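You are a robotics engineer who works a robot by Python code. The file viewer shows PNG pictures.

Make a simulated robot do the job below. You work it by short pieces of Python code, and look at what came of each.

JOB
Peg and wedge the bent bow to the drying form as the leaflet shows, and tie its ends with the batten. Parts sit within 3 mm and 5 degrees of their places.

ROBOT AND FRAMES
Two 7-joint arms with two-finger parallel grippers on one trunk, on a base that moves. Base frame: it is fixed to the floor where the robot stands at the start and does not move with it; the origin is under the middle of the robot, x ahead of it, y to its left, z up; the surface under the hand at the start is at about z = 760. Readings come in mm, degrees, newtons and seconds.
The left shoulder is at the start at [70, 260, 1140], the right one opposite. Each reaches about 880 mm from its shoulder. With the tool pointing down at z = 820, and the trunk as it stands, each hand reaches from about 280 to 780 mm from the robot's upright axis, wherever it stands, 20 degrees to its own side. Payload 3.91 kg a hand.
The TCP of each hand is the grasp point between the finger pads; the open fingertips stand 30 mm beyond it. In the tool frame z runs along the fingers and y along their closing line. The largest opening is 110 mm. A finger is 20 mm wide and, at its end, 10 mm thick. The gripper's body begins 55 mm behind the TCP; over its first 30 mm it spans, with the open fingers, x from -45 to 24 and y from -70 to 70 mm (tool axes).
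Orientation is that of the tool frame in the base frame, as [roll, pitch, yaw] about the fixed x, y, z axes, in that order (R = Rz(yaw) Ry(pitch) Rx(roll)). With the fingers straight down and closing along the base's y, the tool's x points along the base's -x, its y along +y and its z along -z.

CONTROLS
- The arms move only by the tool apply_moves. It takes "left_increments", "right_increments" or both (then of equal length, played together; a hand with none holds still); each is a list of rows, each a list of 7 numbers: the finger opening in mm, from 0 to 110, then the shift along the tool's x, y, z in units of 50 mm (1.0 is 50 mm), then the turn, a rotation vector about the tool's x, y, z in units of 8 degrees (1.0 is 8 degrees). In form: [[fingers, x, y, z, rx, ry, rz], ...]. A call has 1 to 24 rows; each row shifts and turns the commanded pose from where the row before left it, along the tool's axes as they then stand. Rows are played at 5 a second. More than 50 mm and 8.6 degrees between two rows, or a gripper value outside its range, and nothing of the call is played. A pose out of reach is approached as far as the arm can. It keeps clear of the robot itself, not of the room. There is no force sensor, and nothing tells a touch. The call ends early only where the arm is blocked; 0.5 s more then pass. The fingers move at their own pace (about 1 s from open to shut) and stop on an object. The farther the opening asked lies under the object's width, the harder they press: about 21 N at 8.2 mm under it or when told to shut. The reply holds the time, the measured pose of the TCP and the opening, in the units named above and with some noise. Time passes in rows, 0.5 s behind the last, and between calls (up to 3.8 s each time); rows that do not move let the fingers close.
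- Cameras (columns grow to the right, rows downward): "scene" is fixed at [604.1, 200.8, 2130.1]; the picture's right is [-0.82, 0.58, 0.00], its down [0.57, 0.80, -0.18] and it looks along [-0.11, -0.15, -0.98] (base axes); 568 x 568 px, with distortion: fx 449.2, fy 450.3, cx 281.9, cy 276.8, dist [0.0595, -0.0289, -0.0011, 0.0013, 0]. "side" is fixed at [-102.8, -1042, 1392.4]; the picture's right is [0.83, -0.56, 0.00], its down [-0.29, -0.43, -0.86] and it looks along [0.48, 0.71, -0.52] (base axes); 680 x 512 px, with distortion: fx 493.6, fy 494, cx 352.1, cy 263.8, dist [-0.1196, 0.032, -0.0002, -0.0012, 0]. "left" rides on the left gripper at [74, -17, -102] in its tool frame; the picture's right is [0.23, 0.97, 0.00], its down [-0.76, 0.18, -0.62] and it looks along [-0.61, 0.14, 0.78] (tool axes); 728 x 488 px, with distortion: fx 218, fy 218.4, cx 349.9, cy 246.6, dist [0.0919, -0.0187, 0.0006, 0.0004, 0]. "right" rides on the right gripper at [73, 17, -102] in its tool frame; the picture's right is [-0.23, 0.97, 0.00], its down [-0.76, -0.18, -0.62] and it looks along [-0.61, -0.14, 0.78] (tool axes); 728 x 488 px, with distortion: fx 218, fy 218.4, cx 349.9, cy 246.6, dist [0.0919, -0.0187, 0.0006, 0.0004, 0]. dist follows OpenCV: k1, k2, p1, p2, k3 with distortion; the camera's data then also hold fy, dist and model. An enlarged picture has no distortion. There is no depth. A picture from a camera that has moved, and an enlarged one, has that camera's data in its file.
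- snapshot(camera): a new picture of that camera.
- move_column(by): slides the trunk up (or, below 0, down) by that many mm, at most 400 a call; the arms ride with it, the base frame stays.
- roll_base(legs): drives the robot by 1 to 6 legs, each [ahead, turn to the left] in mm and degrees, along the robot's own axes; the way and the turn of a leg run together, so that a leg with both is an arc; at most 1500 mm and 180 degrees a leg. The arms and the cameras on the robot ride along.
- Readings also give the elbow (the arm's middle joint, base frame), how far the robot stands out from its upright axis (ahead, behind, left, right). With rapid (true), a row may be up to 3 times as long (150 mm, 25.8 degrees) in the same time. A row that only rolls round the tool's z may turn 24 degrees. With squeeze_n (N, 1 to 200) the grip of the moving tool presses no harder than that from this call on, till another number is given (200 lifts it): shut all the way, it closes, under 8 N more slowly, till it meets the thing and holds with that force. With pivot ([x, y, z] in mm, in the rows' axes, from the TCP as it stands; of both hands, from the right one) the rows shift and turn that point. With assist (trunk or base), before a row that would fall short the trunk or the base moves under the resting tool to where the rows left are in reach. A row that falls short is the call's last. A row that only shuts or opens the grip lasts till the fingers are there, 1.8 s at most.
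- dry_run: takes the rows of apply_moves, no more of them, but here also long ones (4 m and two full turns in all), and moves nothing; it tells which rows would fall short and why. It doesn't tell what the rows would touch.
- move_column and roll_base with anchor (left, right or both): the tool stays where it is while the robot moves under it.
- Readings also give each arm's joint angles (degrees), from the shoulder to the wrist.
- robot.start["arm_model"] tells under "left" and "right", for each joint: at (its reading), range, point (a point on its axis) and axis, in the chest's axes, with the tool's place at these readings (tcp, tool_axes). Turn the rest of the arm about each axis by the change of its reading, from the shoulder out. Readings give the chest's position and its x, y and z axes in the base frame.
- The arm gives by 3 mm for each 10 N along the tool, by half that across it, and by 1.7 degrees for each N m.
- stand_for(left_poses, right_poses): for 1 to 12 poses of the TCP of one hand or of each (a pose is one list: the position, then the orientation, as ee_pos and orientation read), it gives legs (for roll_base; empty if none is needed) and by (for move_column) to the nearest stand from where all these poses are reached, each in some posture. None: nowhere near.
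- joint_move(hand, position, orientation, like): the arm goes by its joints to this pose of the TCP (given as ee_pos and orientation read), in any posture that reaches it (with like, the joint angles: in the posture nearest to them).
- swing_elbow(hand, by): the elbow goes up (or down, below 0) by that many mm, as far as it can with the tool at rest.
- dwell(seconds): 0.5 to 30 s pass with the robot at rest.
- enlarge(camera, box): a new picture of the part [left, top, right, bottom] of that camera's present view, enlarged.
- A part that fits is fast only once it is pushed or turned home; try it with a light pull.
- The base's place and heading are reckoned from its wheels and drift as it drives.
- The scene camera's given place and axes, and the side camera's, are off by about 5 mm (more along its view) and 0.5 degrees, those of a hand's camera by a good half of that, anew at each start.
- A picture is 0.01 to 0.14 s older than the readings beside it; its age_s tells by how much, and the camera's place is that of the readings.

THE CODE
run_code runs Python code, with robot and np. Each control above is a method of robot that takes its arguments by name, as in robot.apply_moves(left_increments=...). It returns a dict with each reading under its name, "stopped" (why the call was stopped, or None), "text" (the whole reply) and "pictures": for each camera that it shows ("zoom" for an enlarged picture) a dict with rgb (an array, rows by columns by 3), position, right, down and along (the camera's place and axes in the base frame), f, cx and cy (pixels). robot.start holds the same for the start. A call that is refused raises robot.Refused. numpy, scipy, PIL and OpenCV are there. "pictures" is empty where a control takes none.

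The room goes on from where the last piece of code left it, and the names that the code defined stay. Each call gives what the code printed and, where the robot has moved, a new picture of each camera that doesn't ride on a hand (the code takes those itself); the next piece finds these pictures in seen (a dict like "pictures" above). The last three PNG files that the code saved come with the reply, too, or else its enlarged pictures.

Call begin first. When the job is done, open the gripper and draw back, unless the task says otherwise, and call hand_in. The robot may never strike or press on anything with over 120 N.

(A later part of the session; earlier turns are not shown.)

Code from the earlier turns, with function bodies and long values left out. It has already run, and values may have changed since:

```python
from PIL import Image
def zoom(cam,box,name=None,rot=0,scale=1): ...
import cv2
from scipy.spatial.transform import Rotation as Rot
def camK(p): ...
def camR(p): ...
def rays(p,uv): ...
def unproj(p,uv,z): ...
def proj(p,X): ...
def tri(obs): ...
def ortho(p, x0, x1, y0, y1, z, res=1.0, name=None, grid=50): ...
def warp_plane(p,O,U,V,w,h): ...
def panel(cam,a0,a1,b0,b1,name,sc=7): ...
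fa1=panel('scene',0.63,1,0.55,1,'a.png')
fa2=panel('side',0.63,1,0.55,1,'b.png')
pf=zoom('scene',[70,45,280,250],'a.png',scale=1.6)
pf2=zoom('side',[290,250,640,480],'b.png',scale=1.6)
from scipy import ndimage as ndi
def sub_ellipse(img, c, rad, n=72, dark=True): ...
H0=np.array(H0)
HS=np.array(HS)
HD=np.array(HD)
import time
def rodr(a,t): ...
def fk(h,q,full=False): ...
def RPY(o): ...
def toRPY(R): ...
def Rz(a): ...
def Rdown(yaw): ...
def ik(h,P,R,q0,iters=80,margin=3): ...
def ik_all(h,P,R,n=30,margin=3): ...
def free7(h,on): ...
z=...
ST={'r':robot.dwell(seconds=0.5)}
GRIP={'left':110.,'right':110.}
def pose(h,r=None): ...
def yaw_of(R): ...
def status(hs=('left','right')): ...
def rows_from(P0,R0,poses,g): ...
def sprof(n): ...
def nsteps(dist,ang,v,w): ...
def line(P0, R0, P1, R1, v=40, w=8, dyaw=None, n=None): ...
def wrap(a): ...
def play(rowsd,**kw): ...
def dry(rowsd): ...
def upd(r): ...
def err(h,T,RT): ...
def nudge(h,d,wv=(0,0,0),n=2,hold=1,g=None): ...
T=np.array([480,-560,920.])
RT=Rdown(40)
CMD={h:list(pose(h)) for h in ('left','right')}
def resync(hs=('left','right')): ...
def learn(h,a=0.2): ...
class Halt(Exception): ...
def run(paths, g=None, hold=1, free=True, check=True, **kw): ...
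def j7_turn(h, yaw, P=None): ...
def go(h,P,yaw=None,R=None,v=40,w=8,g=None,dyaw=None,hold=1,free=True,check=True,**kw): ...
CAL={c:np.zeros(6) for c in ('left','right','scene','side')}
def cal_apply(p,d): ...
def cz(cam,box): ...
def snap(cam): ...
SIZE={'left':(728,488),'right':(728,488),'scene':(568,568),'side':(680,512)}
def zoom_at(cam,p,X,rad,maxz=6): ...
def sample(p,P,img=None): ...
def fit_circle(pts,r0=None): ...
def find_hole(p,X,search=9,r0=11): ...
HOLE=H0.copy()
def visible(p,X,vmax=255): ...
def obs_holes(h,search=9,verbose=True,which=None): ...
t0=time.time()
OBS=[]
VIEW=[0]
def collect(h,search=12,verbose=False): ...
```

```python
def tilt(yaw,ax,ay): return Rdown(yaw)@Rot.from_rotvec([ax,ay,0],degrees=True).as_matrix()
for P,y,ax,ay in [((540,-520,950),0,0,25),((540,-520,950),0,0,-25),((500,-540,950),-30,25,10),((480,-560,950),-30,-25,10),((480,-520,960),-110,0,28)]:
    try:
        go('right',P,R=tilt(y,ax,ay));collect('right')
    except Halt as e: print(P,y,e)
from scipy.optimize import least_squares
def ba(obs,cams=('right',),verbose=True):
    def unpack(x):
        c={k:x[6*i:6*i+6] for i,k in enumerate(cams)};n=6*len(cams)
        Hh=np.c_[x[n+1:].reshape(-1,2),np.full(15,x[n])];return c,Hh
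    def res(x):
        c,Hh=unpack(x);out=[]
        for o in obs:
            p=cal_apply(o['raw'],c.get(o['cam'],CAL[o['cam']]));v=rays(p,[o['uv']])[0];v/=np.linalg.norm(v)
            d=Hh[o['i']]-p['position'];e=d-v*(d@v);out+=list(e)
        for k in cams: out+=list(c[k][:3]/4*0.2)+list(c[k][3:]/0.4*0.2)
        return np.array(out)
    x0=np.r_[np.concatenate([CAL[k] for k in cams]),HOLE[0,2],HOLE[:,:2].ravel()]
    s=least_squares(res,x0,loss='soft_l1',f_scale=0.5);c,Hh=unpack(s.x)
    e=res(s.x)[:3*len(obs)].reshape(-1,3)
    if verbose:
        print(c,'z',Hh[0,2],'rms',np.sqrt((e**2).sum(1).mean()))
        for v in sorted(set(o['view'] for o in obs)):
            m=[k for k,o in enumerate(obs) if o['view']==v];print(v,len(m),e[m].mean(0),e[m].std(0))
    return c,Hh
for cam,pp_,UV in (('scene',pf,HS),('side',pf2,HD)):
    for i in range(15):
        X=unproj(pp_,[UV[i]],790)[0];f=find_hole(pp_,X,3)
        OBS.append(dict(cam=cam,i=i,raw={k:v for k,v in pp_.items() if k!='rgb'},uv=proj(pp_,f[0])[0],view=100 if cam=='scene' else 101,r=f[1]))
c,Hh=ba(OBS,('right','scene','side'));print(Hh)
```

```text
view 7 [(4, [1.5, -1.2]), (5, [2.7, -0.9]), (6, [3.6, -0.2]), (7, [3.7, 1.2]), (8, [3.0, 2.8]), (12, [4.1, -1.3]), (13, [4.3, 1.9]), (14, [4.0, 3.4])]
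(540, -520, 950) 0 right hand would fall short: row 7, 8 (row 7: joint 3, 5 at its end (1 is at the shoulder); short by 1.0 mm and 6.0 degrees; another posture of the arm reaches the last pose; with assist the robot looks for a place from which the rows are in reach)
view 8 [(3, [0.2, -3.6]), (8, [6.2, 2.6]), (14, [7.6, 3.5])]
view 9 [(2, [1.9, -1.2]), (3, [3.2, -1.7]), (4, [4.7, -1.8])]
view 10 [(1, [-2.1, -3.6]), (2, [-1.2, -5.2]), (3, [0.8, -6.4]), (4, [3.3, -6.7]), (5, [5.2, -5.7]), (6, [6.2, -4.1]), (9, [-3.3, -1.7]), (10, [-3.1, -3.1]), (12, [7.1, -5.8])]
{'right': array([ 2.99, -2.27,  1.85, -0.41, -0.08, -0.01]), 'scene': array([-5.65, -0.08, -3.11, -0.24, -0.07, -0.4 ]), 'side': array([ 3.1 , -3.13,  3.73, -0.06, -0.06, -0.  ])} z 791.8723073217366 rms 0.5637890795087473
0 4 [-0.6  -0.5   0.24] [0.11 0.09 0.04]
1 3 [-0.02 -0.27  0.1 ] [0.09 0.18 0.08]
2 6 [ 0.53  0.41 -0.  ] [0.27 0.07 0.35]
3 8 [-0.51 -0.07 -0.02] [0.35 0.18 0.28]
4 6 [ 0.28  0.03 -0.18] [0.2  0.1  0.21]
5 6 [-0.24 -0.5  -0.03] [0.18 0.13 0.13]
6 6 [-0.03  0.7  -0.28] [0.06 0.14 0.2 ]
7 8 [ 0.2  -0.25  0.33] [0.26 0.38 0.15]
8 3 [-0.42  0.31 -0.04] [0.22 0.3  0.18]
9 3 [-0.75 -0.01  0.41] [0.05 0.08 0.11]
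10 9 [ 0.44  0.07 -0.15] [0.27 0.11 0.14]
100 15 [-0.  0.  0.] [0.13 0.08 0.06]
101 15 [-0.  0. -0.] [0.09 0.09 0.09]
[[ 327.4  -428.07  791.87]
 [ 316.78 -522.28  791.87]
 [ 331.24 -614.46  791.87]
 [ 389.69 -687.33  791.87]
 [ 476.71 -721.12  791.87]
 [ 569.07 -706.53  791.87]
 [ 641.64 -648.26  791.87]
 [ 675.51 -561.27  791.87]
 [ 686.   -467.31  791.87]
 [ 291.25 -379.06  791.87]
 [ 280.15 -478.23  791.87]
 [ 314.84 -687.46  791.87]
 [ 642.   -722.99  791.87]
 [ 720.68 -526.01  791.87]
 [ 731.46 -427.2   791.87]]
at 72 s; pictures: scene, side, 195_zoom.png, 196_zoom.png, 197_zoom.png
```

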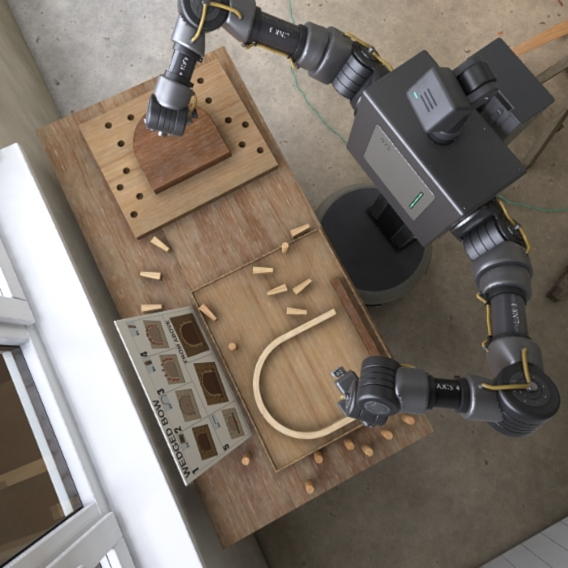

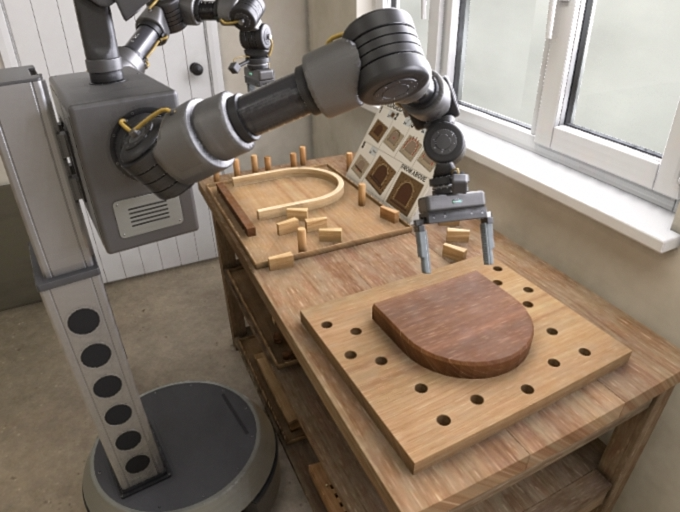

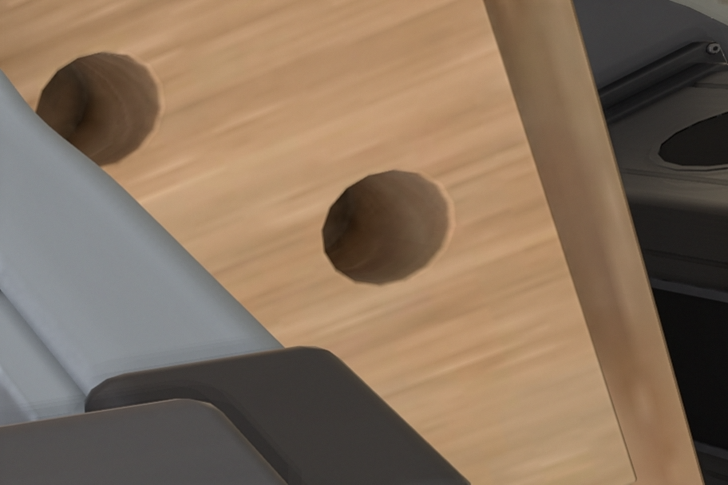

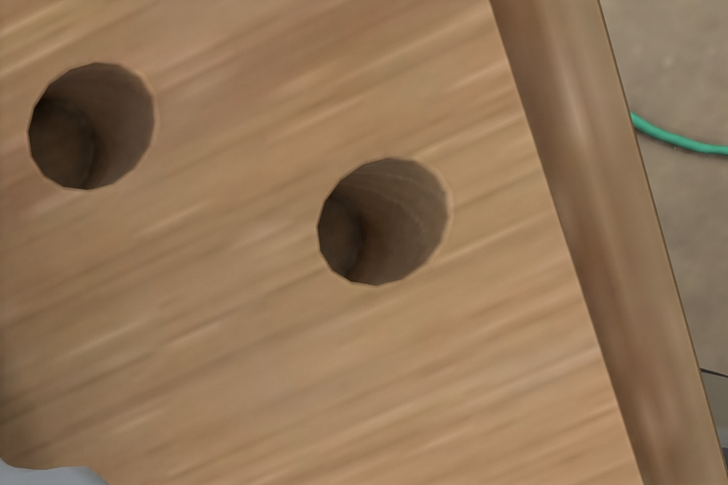

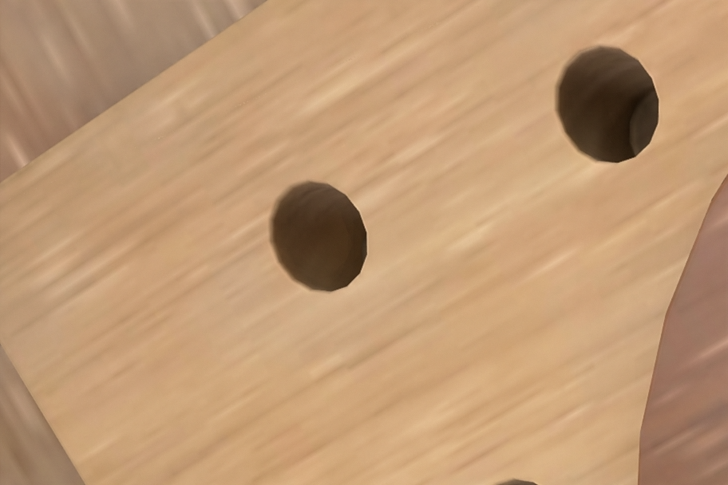

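```python
for k in c: CAL[k]=c[k]
HOLE=Hh.copy();ZB=HOLE[0,2]
cc,rr,rms,_=fit_circle(HOLE[1:8,:2]);print(cc,rr,rms)
ax=(HOLE[7]+HOLE[8]+HOLE[6]+HOLE[13]+HOLE[14]+HOLE[12]-HOLE[1]-HOLE[0]-HOLE[2]-HOLE[9]-HOLE[10]-HOLE[11]);a=np.degrees(np.arctan2(ax[1],ax[0]));print(a)
# form frame: u = to the right in the leaflet, v = toward the apex
FYAW=a+180
FC=np.r_[cc,ZB]
def toF(X): return (np.array(X,float)-FC)@Rz(FYAW)
def frF(x): return FC+np.array(x,float)@Rz(FYAW).T
print(toF(HOLE))
go('right',(450,-400,1050),0)
go('left',(400,640,1100),40,dyaw=-140)
status()
sc=snap('scene');sd=snap('side')
z=zoom_at('scene',sc,(580,250,770),330);ortho(z,250,920,-150,620,800,0.7,'a.png',50);
```

```text
[ 496.16 -541.67] 180.37854868750284 0.08113518605883237
-6.215728206288955
[[ 180.06  -94.66    0.  ]
 [ 180.42    0.14    0.  ]
 [ 156.06   90.22    0.  ]
 [  90.07  156.34    0.  ]
 [  -0.1   180.5     0.  ]
 [ -90.34  156.      0.  ]
 [-156.17   90.21    0.  ]
 [-180.42    0.07    0.  ]
 [-180.68  -94.48    0.  ]
 [ 221.31 -139.47    0.  ]
 [ 221.6   -39.67    0.  ]
 [ 164.46  164.57    0.  ]
 [-164.61  164.47    0.  ]
 [-221.51  -39.87    0.  ]
 [-221.53 -139.27    0.  ]]
Traceback (most recent call last):
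  File "code19", line 12, in <module>
    go('left',(400,640,1100),40,dyaw=-140)
    ~~^^^^^^^^^^^^^^^^^^^^^^^^^^^^^^^^^^^^
  File "code16", line 42, in go
    return run({h:line(P0,R0,P,R,v,w,dyaw)},g=g,hold=hold,free=free,check=check,**kw)
  File "code16", line 23, in run
    if 'every row is in reach' not in d['text']: raise Halt(d['text'])
                                                 ^^^^^^^^^^^^^^^^^^^^^
Halt: left hand would fall short: row 11, 12, 13, 14, 15, 16, 17, 18, 19, 20 (row 11: joint 3, 5 at its end (1 is at the shoulder); short by 3.0 mm and 1.0 degrees; another posture of the arm reaches the last pose; with assist the robot looks for a place from which the rows are in reach)
at 76 s; pictures: scene, side
```

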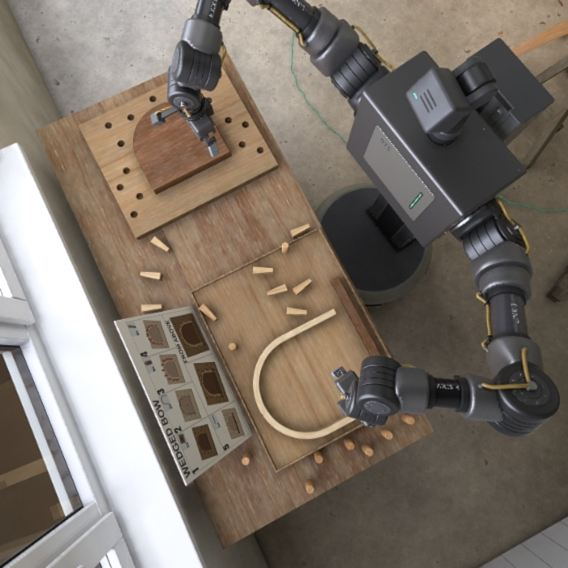

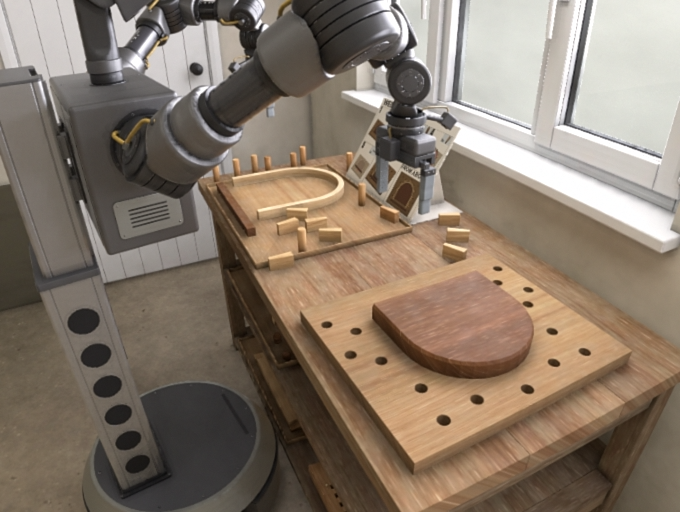

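```python
go('right',(520,-520,980),0)
go('left',(430,680,980),40,dyaw=-140)
status()
sc=snap('scene');sd=snap('side')
z=zoom_at('scene',sc,(580,250,770),330);ortho(z,250,920,-150,620,800,0.7,'a.png',50);
```

```text
Traceback (most recent call last):
  File "code20", line 2, in <module>
    go('left',(430,680,980),40,dyaw=-140)
    ~~^^^^^^^^^^^^^^^^^^^^^^^^^^^^^^^^^^^
  File "code16", line 42, in go
    return run({h:line(P0,R0,P,R,v,w,dyaw)},g=g,hold=hold,free=free,check=check,**kw)
  File "code16", line 23, in run
    if 'every row is in reach' not in d['text']: raise Halt(d['text'])
                                                 ^^^^^^^^^^^^^^^^^^^^^
Halt: left hand would fall short: row 16, 17, 18, 19 (row 16: joint 3, 5 at its end (1 is at the shoulder); short by 9.0 mm and 4.0 degrees; another posture of the arm reaches the last pose; with assist the robot looks for a place from which the rows are in reach)
at 78 s; pictures: scene, side
```

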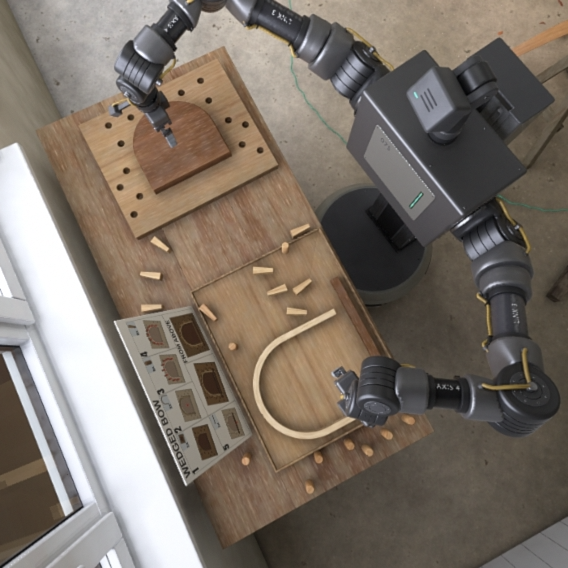

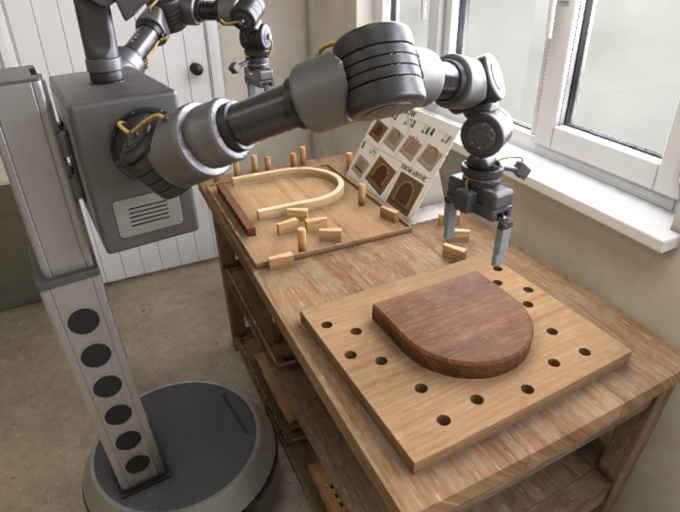

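```python
def column(by):
    c0=ST['r']['chest position'][2]
    upd(robot.move_column(by=by));upd(robot.dwell(seconds=0.5));resync()
column(70);status()
go('left',(450,660,950),40,dyaw=-140)
status()
sc=snap('scene');sd=snap('side')
z=zoom_at('scene',sc,(580,250,770),330);ortho(z,250,920,-150,620,800,0.7,'a.png',50);
```

```text
left [521.2, 359.2, 1121.5] [-179.9, 0.1, 180.0] w 110.1 q [128.9, 41.0, -120.1, 97.4, -83.9, 27.8, 140.2]
right [519.0, -519.9, 1051.7] [179.7, 0.2, -0.1] w 109.9 q [129.9, 50.8, -140.9, 85.0, -74.5, 25.2, -63.2]
base [3.4, -0.7, 0.2] chest [0.2, -0.1, 1209.7] t 79.8
left [447.8, 661.5, 949.7] [180.0, 0.2, 40.2] w 110.1 q [120.0, 67.5, -138.5, 72.7, -73.9, 16.7, -47.2]
right [518.8, -519.8, 1052.0] [179.7, 0.2, -0.1] w 109.9 q [130.3, 50.6, -141.0, 84.8, -74.9, 25.6, -63.4]
base [3.4, -0.7, 0.2] chest [-0.8, 0.2, 1206.0] t 84.1
at 84 s; pictures: scene, side, a.png
```

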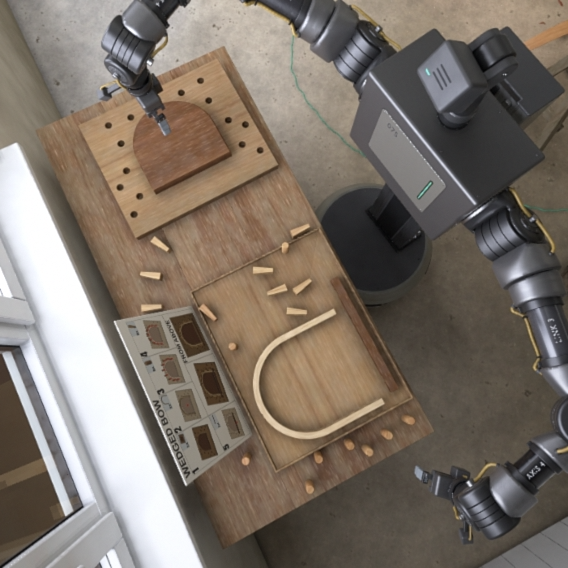

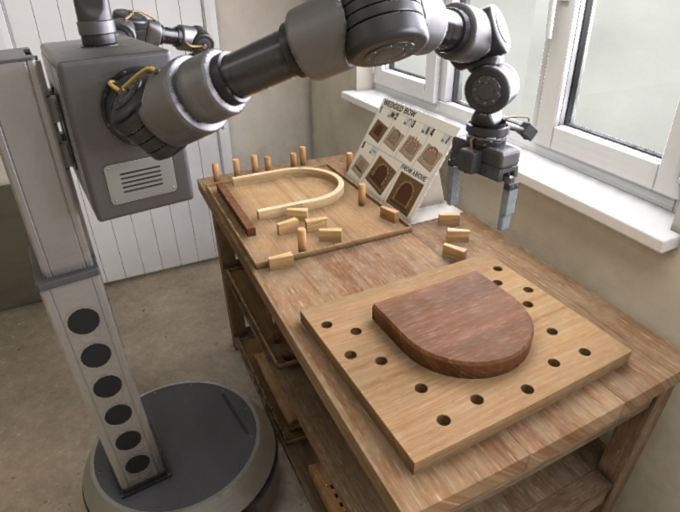

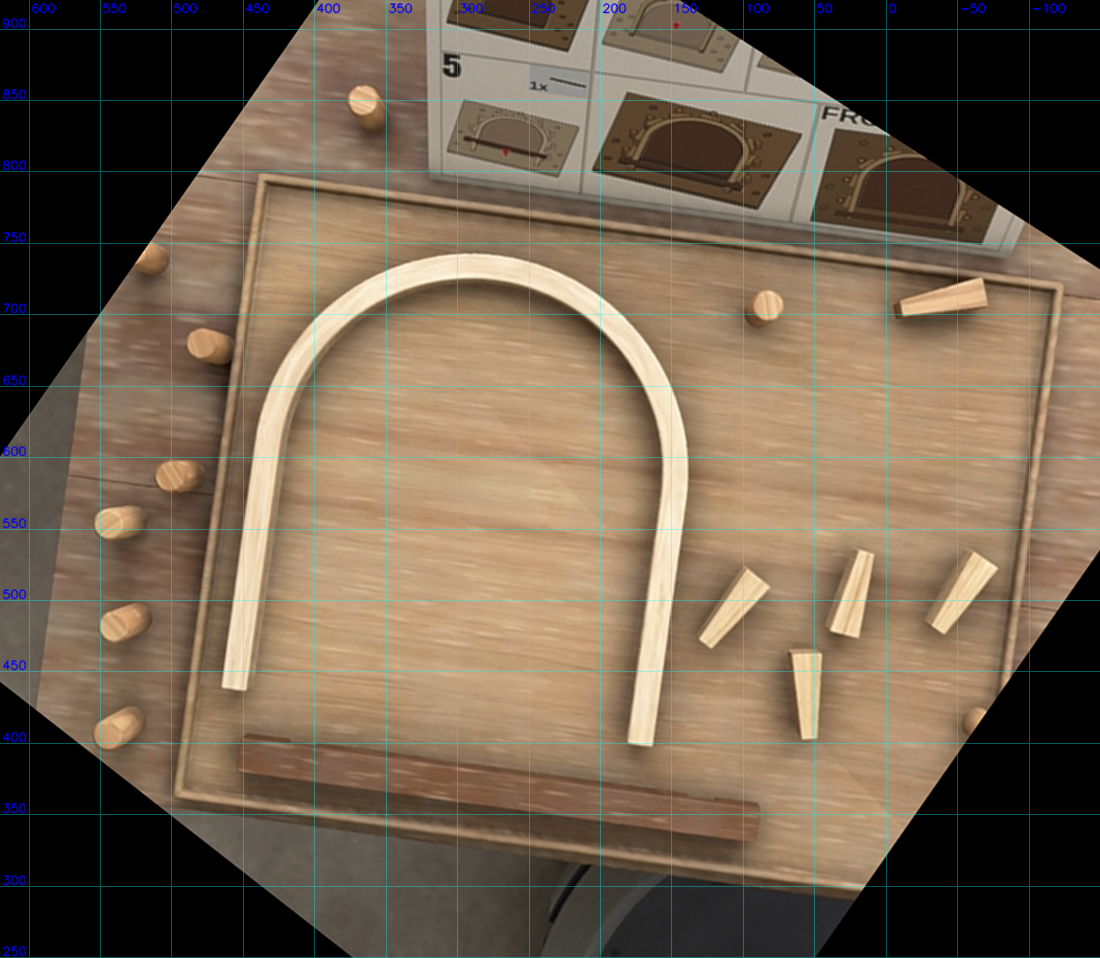

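```python
def show(p,name,sc_=2,pts=None,lines=None,tick=50):
    im=cv2.resize(p['rgb'],None,fx=sc_,fy=sc_,interpolation=cv2.INTER_CUBIC).copy()
    f=lambda uv:tuple(np.round(((np.array(uv)+0.5)*sc_-0.5)*16).astype(int).tolist())
    if pts is not None:
        for uv in proj(p,pts): cv2.circle(im,f(uv),32,(255,0,0),-1,cv2.LINE_AA,4)
    if lines is not None:
        for L in lines:
            uv=proj(p,L)
            for a,b in zip(uv[:-1],uv[1:]):
                if np.abs(np.r_[a,b]).max()<5000: cv2.line(im,f(a),f(b),(0,255,255),1,cv2.LINE_AA,4)
    if name: Image.fromarray(im).save(name)
    return im
def px(uv,sc_=2): return (np.array(uv,float)+0.5)/sc_-0.5
za=zoom_at('scene',sc,(420,90,780),110);zb=zoom_at('side',sd,(420,90,780),110)
show(za,'a.png');show(zb,'b.png');
```

```text
at 84 s; pictures: a.png, b.png
```

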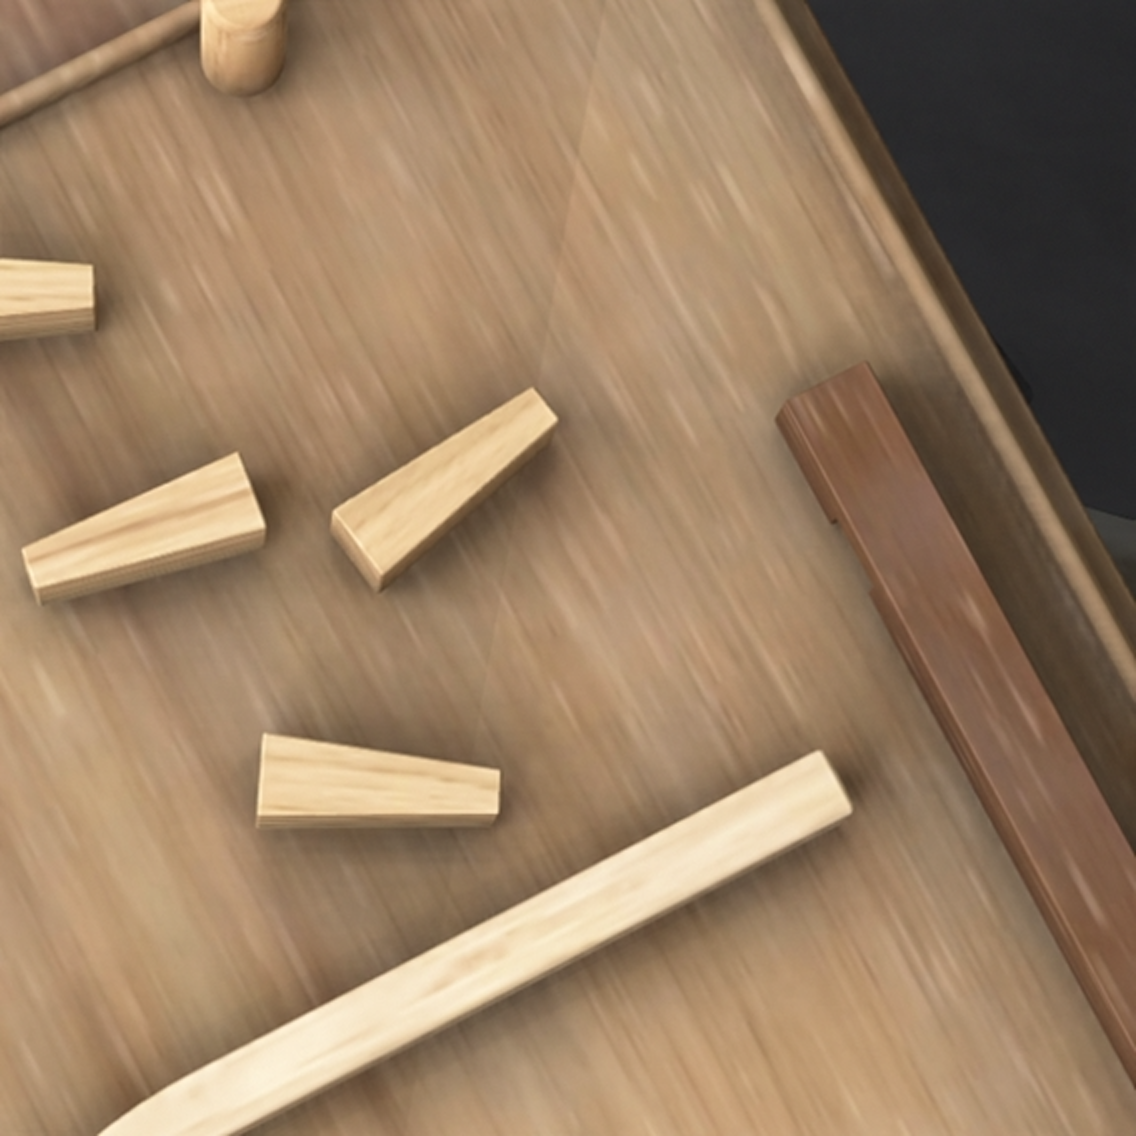

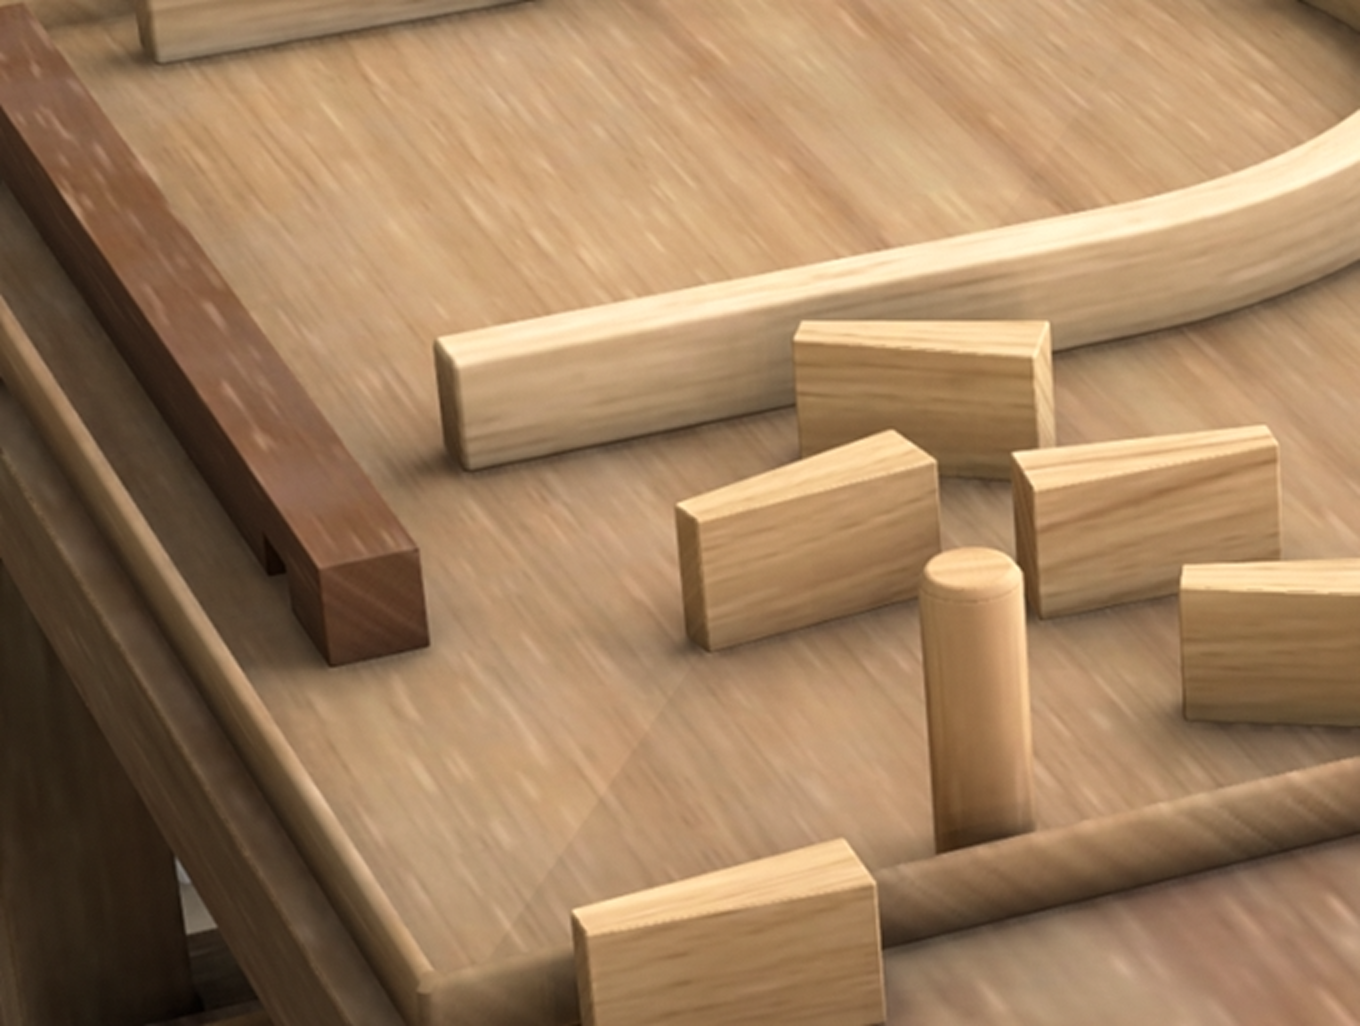

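```python
def t2(a,b,nm=''):
    X,e=tri([(za,px(a)),(zb,px(b))]);print(nm,X,np.array(e));return X
def height_at(p,X,uv):
    v=rays(p,[uv])[0];o=p['position'];t=((X[:2]-o[:2])@v[:2])/(v[:2]@v[:2]);return (o+v*t)[2]
w1=t2((533,388),(696,519),'wedge thin -y');w2=t2((559,419),(675,505),'thin +y');w3=t2((333,513),(936,462),'thick -y');w4=t2((383,575),(893,430),'thick +y')
print('bottom',height_at(zb,w1,px((708,650))))
print(np.linalg.norm(w1-w2),np.linalg.norm(w3-w4),np.linalg.norm(w1-w3),np.linalg.norm(w2-w4))
b1=t2((868,363),(320,568),'batten');b2=t2((786,401),(418,547),'batten');print('bottom',height_at(zb,b1,px((331,665))),height_at(zb,b2,px((429,645))))
c1=t2((821,751),(456,362),'bow');print('bottom',height_at(zb,c1,px((467,470))))
c2=t2((853,808),(435,337),'bow')
t2((238,453),(1033,489));t2((266,527),(1011,452));t2((22,550),(1278,442));t2((39,590),(1266,425))
print('peg',[ (z_,unproj(zb,[px((972,569))],z_)[0]) for z_ in (830,835,840)])
```

```text
wedge thin -y [403.86  49.12 800.95] [0.76 0.85]
thin +y [403.3   59.12 800.5 ] [1.33 1.5 ]
thick -y [463.38  46.14 799.94] [0.92 1.01]
thick +y [462.58  65.98 800.36] [1.73 1.88]
bottom 767.6609425293075
10.028624732698988 19.85750242342866 59.60249998656824 59.67009493191104
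batten [329.84  91.25 792.22] [2.13 2.45]
batten [352.38  87.43 792.62] [1.44 1.64]
bottom 767.4154856454941 767.5208594119513
bow [398.08 164.41 796.63] [1.31 1.39]
bottom 767.973974510777
bow [399.98 180.44 796.54] [1.42 1.49]
 [474.17  20.14 800.67] [0.8  0.89]
 [479.31  39.5  800.77] [1.02 1.11]
 [532.67   9.31 800.81] [1.01 1.09]
 [535.3   19.74 800.25] [1.94 2.09]
peg [(830, array([416.81, -58.23, 830.  ])), (835, array([412.24, -66.94, 835.  ])), (840, array([407.68, -75.66, 840.  ]))]
at 84 s; pictures: none, as the robot has not moved
```

```python
HF=toF(HOLE)[:,:2]
HFs=HF.copy()
# symmetric model
for a,b in [(0,8),(1,7),(2,6),(3,5),(9,14),(10,13),(11,12),(4,4)]:
    u=(HF[a,0]-HF[b,0])/2;v=(HF[a,1]+HF[b,1])/2;HFs[a]=(u,v);HFs[b]=(-u,v)
print(HFs.T)
lp={9:(885,765),10:(884,592),11:(784,237),12:(216,241),13:(120,596),14:(121,769),0:(814,687),1:(813,523),2:(770,367),3:(656,252),4:(500,211),5:(345,254),6:(231,369),7:(190,526),8:(191,691)}
def ring(img,c,rad=19):
    g=cv2.GaussianBlur(img.astype(np.float32).mean(2),(0,0),1.2);c=np.array(c,float)
    for it in range(2):
        th=np.linspace(0,2*np.pi,90,endpoint=False);rs=np.arange(rad-5,rad+5,0.1)
        x=c[0]+np.outer(np.cos(th),rs);y=c[1]+np.outer(np.sin(th),rs)
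        v=ndi.map_coordinates(g,[y,x],order=1);i=v.argmin(1);pts=np.c_[x[np.arange(90),i],y[np.arange(90),i]]
        c,r,rms,_=fit_circle(pts)
    return c,r
LP={};
for i,c_ in lp.items(): LP[i],r_=ring(fa1,c_);print(i,LP[i],round(r_,1),end='; ')
free=[9,10,11,12,13,14]
Hm,_=cv2.findHomography(np.array([LP[i] for i in free]),HFs[free])
m=cv2.perspectiveTransform(np.array([LP[i] for i in range(15)]).reshape(-1,1,2),Hm).reshape(-1,2);print('\n',m-HFs)
def leaf(u0,u1,v0,v1,res,img=fa1,Hm=Hm):
    U,V=np.meshgrid(np.arange(u0,u1,res),np.arange(v1,v0,-res))
    uv=cv2.perspectiveTransform(np.stack([U,V],-1).reshape(-1,1,2).astype(np.float64),np.linalg.inv(Hm)).reshape(U.shape+(2,)).astype(np.float32)
    return cv2.remap(img,uv[...,0],uv[...,1],cv2.INTER_CUBIC)
def prof(p0,p1,img=fa1,Hm=Hm):
    n=int(np.linalg.norm(np.array(p1)-p0)/0.1);s=np.linspace(0,1,n);P=np.array(p0)+np.outer(s,np.array(p1)-np.array(p0))
    d=(np.array(p1)-np.array(p0))/np.linalg.norm(np.array(p1)-p0);nn=np.array([-d[1],d[0]])
    g=cv2.GaussianBlur(img.astype(np.float32).mean(2),(0,0),1);v=0
    for k in np.linspace(-2,2,5):
        uv=cv2.perspectiveTransform((P+k*nn).reshape(-1,1,2),np.linalg.inv(Hm)).reshape(-1,2)
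        v=v+ndi.map_coordinates(g,[uv[:,1],uv[:,0]],order=1)/5
    from scipy.signal import find_peaks
    i,_=find_peaks(-v,prominence=2.0);return P[i]
print('across legs',prof((-200,-50),(-100,-50))[:,0],prof((100,-50),(200,-50))[:,0])
print('apex',prof((0,100),(0,215))[:,1])
print('mid',prof((0,-220),(0,-100))[:,1])
print('leg ends',prof((141,-220),(141,-100))[:,1],prof((-141,-220),(-141,-100))[:,1])
print('batten',prof((-200,-155),(200,-155))[:,0])
print('wedge R',prof((155,-140),(155,45))[:,1],'wedge L',prof((-155,-140),(-155,45))[:,1],'top',prof((-45,155),(45,155))[:,0])
im=leaf(-260,260,-220,220,0.4);Image.fromarray(np.clip(im*1.6,0,255).astype(np.uint8)).save('a.png')
```

```text
[[ 180.37  180.42  156.12   90.2    -0.    -90.2  -156.12 -180.42 -180.37  221.42  221.56  164.54 -164.54 -221.56 -221.42]
 [ -94.57    0.11   90.21  156.17  180.5   156.17   90.21    0.11  -94.57 -139.37  -39.77  164.52  164.52  -39.77 -139.37]]
9 [884.95 765.56] 18.8; 10 [884.02 592.39] 19.0; 11 [783.77 237.8 ] 18.9; 12 [215.96 240.36] 18.9; 13 [119.79 595.8 ] 18.9; 14 [120.73 769.07] 18.8; 0 [813.73 687.82] 17.8; 1 [812.72 523.31] 17.9; 2 [769.91 367.12] 17.9; 3 [655.46 253.14] 17.8; 4 [499.66 211.87] 17.8; 5 [344.42 254.38] 17.8; 6 [231.2  369.46] 17.9; 7 [190.39 526.22] 17.8; 8 [191.24 690.69] 17.8; 
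 [[ 0.06  0.1 ]
 [-0.02  0.06]
 [-0.01 -0.07]
 [-0.06 -0.15]
 [-0.04 -0.33]
 [ 0.03 -0.06]
 [-0.06 -0.03]
 [ 0.09  0.  ]
 [ 0.01  0.07]
 [ 0.03 -0.  ]
 [-0.06  0.01]
 [ 0.04 -0.  ]
 [-0.05 -0.01]
 [ 0.09  0.04]
 [-0.05 -0.03]]
across legs [-153.05 -133.33 -126.33] [129.33 133.33 140.84 153.05]
apex [132.93 145.54 153.05 161.15 170.26 178.97 190.48 197.38 207.69]
mid [-207.09 -165.05 -143.24 -131.13 -112.81]
leg ends [-206.59 -174.96 -164.05 -143.84 -133.53] [-206.99 -174.86 -164.45 -143.74]
batten [-184.3  183.8]
wedge R [-124.39 -116.29 -101.38  -63.36  -55.85  -30.04  -22.54   17.69   31.49] wedge L [-125.29 -105.68  -64.26  -30.94  -14.23   21.39   30.09] top [-30.68 -14.57   4.05  10.96  17.97  29.58]
at 84 s; pictures: a.png
```

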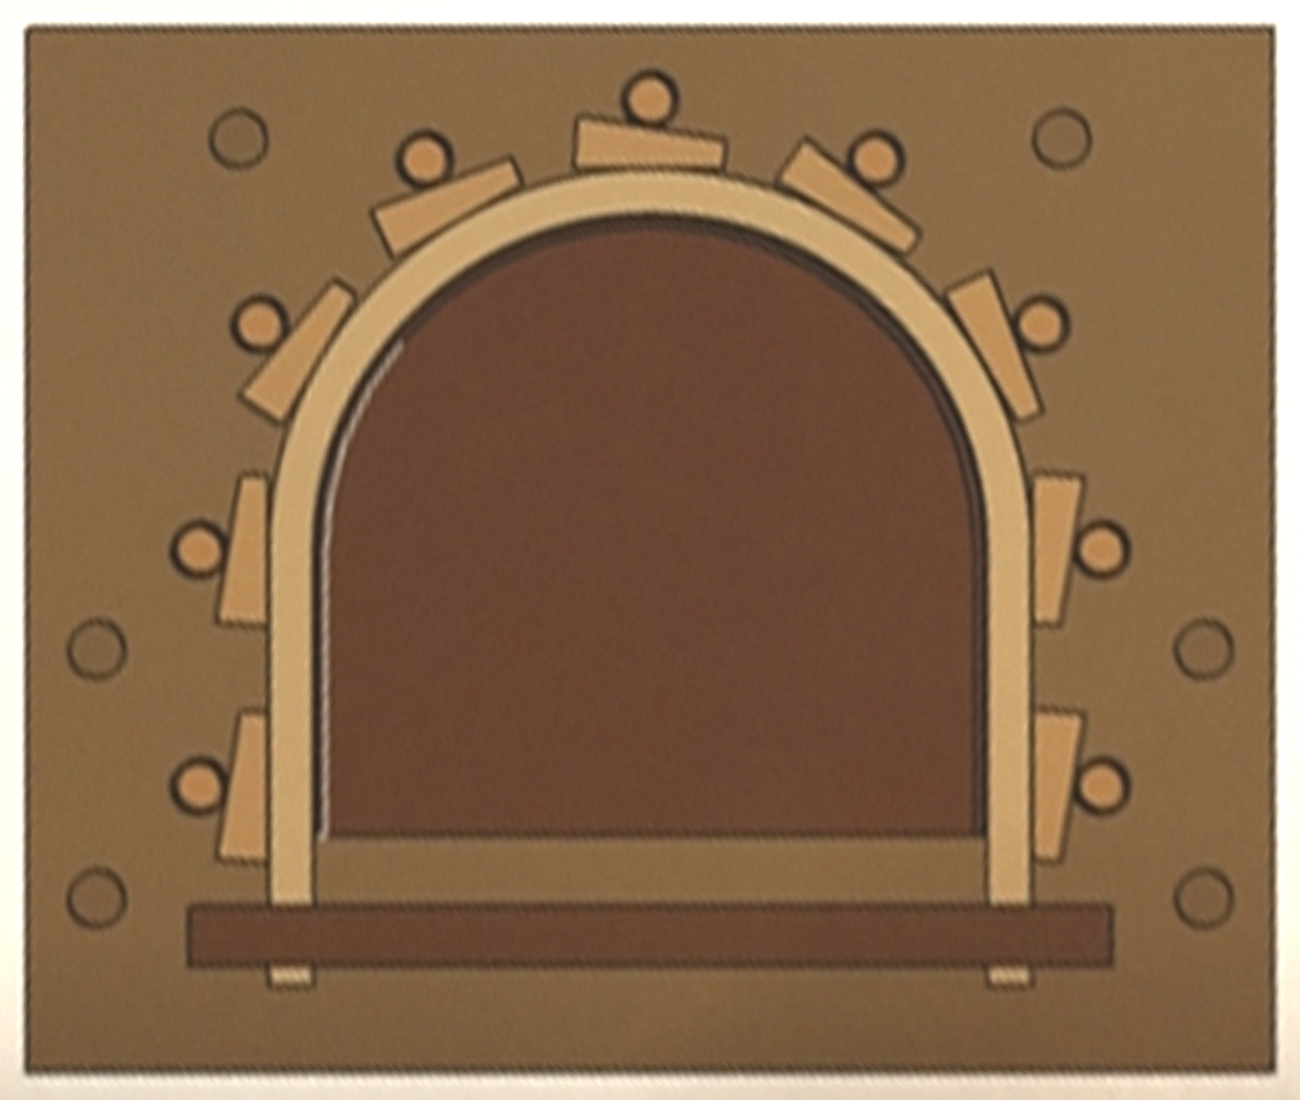

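```python
def wedge_poly(L=60,a=10,b=20):
    # own frame: x toward the thin end, origin at mid length
    return np.array([[L/2,a/2],[L/2,-a/2],[-L/2,-b/2],[-L/2,b/2]])
def R2(a): a=np.radians(a);return np.array([[np.cos(a),-np.sin(a)],[np.sin(a),np.cos(a)]])
# stations: hole index -> outward normal angle in form frame and base point
STN={0:(0,(0,-94.57)),1:(0,(0,0.1)),2:(30,(0,0.1)),3:(60,(0,0.1)),4:(90,(0,0.1)),5:(120,(0,0.1)),6:(150,(0,0.1)),7:(180,(0,0.1)),8:(180,(0,-94.57))}
res=0.125;tiles=[];acc=[]
Hi=np.linalg.inv(Hm)
lp2={i:(np.array(v)+np.array([32,-37])) for i,v in lp.items()}
LP2={i:ring(fa2,v)[0] for i,v in lp2.items()}
Hm2,_=cv2.findHomography(np.array([LP2[i] for i in range(15)]),HFs)
for i,(an,b) in STN.items():
    n=R2(an)[:,0];t=-R2(an)[:,1]
    A,B=np.meshgrid(np.arange(-40,40,res),np.arange(200,120,-res))
    P=np.array(b)+A[...,None]*t+B[...,None]*n
    for img,H_ in ((fa1,Hm),(fa2,Hm2)):
        uv=cv2.perspectiveTransform(P.reshape(-1,1,2),np.linalg.inv(H_)).reshape(P.shape).astype(np.float32)
        acc.append(cv2.remap(img,uv[...,0],uv[...,1],cv2.INTER_CUBIC).astype(float))
acc=np.array(acc).reshape(9,2,640,640,3).mean(1)
im1=np.clip(acc[[0,8]].mean(0)*1.8,0,255).astype(np.uint8);im2=np.clip(acc[2:7].mean(0)*1.8,0,255).astype(np.uint8)
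Image.fromarray(np.hstack([im1,im2])).save('a.png')
from scipy.signal import find_peaks
for nm,im in (('leg',im1),('arc',im2)):
    g=im.astype(float).mean(2)
    for t_ in (-25,-15,0,15,25):
        col=int((t_+40)/res);v=ndi.gaussian_filter1d(g[:,col-6:col+7].mean(1),2);i,_=find_peaks(-v,prominence=2);print(nm,'t',t_,200-i*res)
    for r_ in (156,160):
        row=int((200-r_)/res);v=ndi.gaussian_filter1d(g[row-6:row+7].mean(0),2);i,_=find_peaks(-v,prominence=8);print(nm,'r',r_,-40+i*res)
```

```text
leg t -25 [173.75 165.   160.62 152.75 142.5  133.5 ]
leg t -15 [172.   164.25 152.88 143.12 133.25 126.38]
leg t 0 [190.75 181.25 170.25 161.   152.88 142.25 133.25]
leg t 15 [173.38 167.   159.88 152.88 144.38 133.38]
leg t 25 [187.25 165.38 152.88 143.12 133.88 124.5 ]
leg r 156 [-31.    20.38  30.12]
leg r 160 [-30.62  30.38]
arc t -25 [173.62 159.88 151.62 143.   130.62]
arc t -15 [171.75 162.12 152.38 144.75 132.12]
arc t 0 [190.5  180.25 170.   161.5  152.75 145.88 133.12]
arc t 15 [166.88 159.62 152.5  141.62 132.12]
arc t 25 [165.12 158.38 151.75 139.25 130.75 127.12]
arc r 156 [-31.    30.12]
arc r 160 [-30.5   30.38]
at 84 s; pictures: a.png
```

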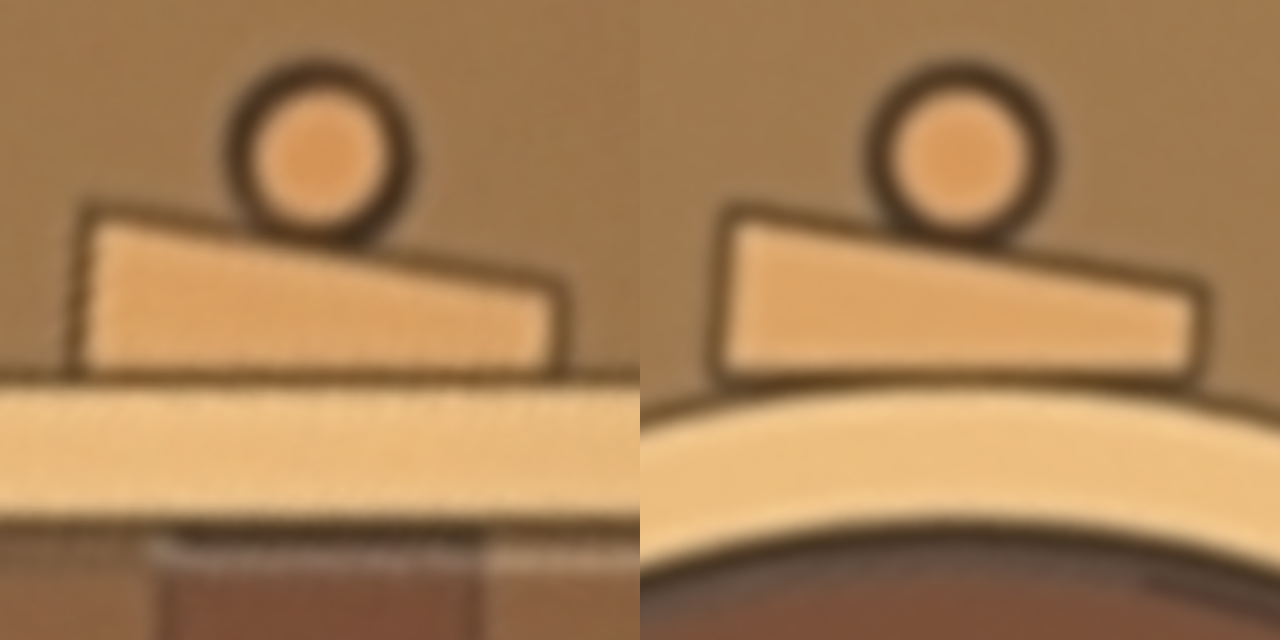

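```python
WH=33.0;ZTRAY=767.6
def wedge_pts(x,y,a,z): 
    q=wedge_poly()@R2(a).T+np.array([x,y]);return np.c_[q,np.full(4,z)]
def gray(p,s=0.8):
    if ('g',s) not in p: p[('g',s)]=cv2.GaussianBlur(p['rgb'].astype(np.float32).mean(2),(0,0),s)
    return p[('g',s)]
def edge_search(p,pts,nrm,rng_,pol=-1,sig=0.3,img=None,step=0.05):
    # pts (N,3), nrm (N,3); pol=-1: gets darker along nrm; 0: either
    s=np.arange(-rng_,rng_+1e-6,step)
    P=pts[:,None,:]+s[None,:,None]*nrm[:,None,:]
    v=sample(p,P,gray(p) if img is None else img);ok=~np.isnan(v).any(1);v=np.nan_to_num(v)
    d=ndi.gaussian_filter1d(v,sig/step,axis=1,order=1,mode='nearest')/step
    d=np.abs(d) if pol==0 else d*pol
    i=d.argmax(1);st=d.max(1);ok&=(i>0)&(i<len(s)-1)
    return s[i],st*ok
def fit_poly(p,poly,x0,z,rngs=(4,2,1.2),edges=None,ns=24,pol=-1,sig=0.3,mask=None):
    x=np.array(x0,float)
    ar=0.5*np.sum(poly[:,0]*np.roll(poly[:,1],-1)-poly[:,1]*np.roll(poly[:,0],-1))
    L=[];N=[];E=[]
    for k in range(len(poly)):
        if edges is not None and k not in edges: continue
        a,b=poly[k],poly[(k+1)%len(poly)];d=b-a;l=np.linalg.norm(d);n=np.array([d[1],-d[0]])/l*np.sign(ar)
        for s in np.linspace(1.5/l,1-1.5/l,max(10,int(l/2.5))): L.append(a+s*d);N.append(n);E.append(k)
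    L=np.array(L);N=np.array(N);E=np.array(E)
    if mask is not None: m=mask(L);L,N,E=L[m],N[m],E[m]
    for rg in rngs:
        Rr=R2(x[2]);P=L@Rr.T+x[:2];Nn=N@Rr.T
        s,st=edge_search(p,np.c_[P,np.full(len(P),z)],np.c_[Nn,np.zeros(len(P))],rg,pol,sig)
        w=(st>0.15*np.median(st[st>0]) if (st>0).any() else st>0).astype(float)
        rel=P-x[:2];J=np.c_[Nn,(rel[:,0]*Nn[:,1]-rel[:,1]*Nn[:,0])*np.pi/180,np.ones(len(P))]
        ww=w.copy()
        for it in range(8):
            dx=np.linalg.solve((J*ww[:,None]).T@J+np.diag([1e-3,1e-3,1e-3,0.5]),(J*ww[:,None]).T@s);res=s-J@dx
            ww=w/(1+(res/0.35)**2)
        x=x+dx[:3]
    inl=(np.abs(res)<0.5)&(w>0)
    return x,dict(grow=round(dx[3],2),inl=round(inl.mean(),2),per=[round(float(np.median(res[E==k])),2) for k in sorted(set(E))])
W0={'A':(433,55,180),'B':(492,106,138),'C':(505,22,-14),'D':(505,-52,146),'E':(711,-39,97),'F':(335,-92,172),'G':(839,-155,151),'H':(787,-240,-46),'I':(712,-305,108)}
WZ={k:(ZTRAY if k in 'ABCDE' else 764.6)+WH for k in W0}
WED={};tiles=[]
sc=snap('scene')
for k,w in W0.items():
    z=zoom_at('scene',sc,(w[0],w[1],WZ[k]),50)
    # coarse search
    best=None
    for dx in (-6,0,6):
        for dy in (-6,0,6):
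            x,q=fit_poly(z,wedge_poly(),(w[0]+dx,w[1]+dy,w[2]),WZ[k],(5,3,2,1.2),sig=0.5)
            if abs(q['grow'])<0.6 and (best is None or q['inl']>best[1]['inl']): best=(x,q)
    x,q=best;WED[k]=x;print(k,x,q)
    P=wedge_pts(*x,WZ[k]);im=show(z,None,2,lines=[P[[0,1,2,3,0]]]);c_=((proj(z,[[x[0],x[1],WZ[k]]])[0])*2).astype(int)
    tiles.append(cv2.getRectSubPix(im,(360,360),(float(c_[0]),float(c_[1]))))
Image.fromarray(np.vstack([np.hstack(tiles[i*3:i*3+3]) for i in range(3)])).save('a.png')
```

```text
A [433.15  54.95 181.75] {'grow': np.float64(0.28), 'inl': np.float64(0.91), 'per': [-0.33, 0.07, -0.53, 0.06]}
B [492.48 108.43 140.85] {'grow': np.float64(0.28), 'inl': np.float64(0.85), 'per': [-0.76, 0.08, -0.16, 0.07]}
C [505.23  21.7  -15.15] {'grow': np.float64(0.22), 'inl': np.float64(0.99), 'per': [-0.31, 0.07, -0.18, 0.09]}
D [503.62 -52.46 145.74] {'grow': np.float64(0.27), 'inl': np.float64(0.85), 'per': [-0.83, 0.04, -0.15, 0.09]}
E [710.37 -39.37 101.32] {'grow': np.float64(0.21), 'inl': np.float64(0.85), 'per': [-0.68, 0.08, -0.16, 0.06]}
F [337.   -92.19 170.77] {'grow': np.float64(0.22), 'inl': np.float64(0.94), 'per': [-0.29, 0.08, -0.44, 0.07]}
G [ 839.4  -150.13  150.09] {'grow': np.float64(0.16), 'inl': np.float64(1.0), 'per': [-0.39, 0.06, -0.18, 0.06]}
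H [ 790.89 -236.39  -42.81] {'grow': np.float64(0.22), 'inl': np.float64(0.85), 'per': [-0.81, 0.05, -0.11, 0.03]}
I [ 715.56 -297.88  109.84] {'grow': np.float64(0.25), 'inl': np.float64(0.85), 'per': [-0.85, 0.06, -0.11, 0.08]}
at 84 s; pictures: a.png
```

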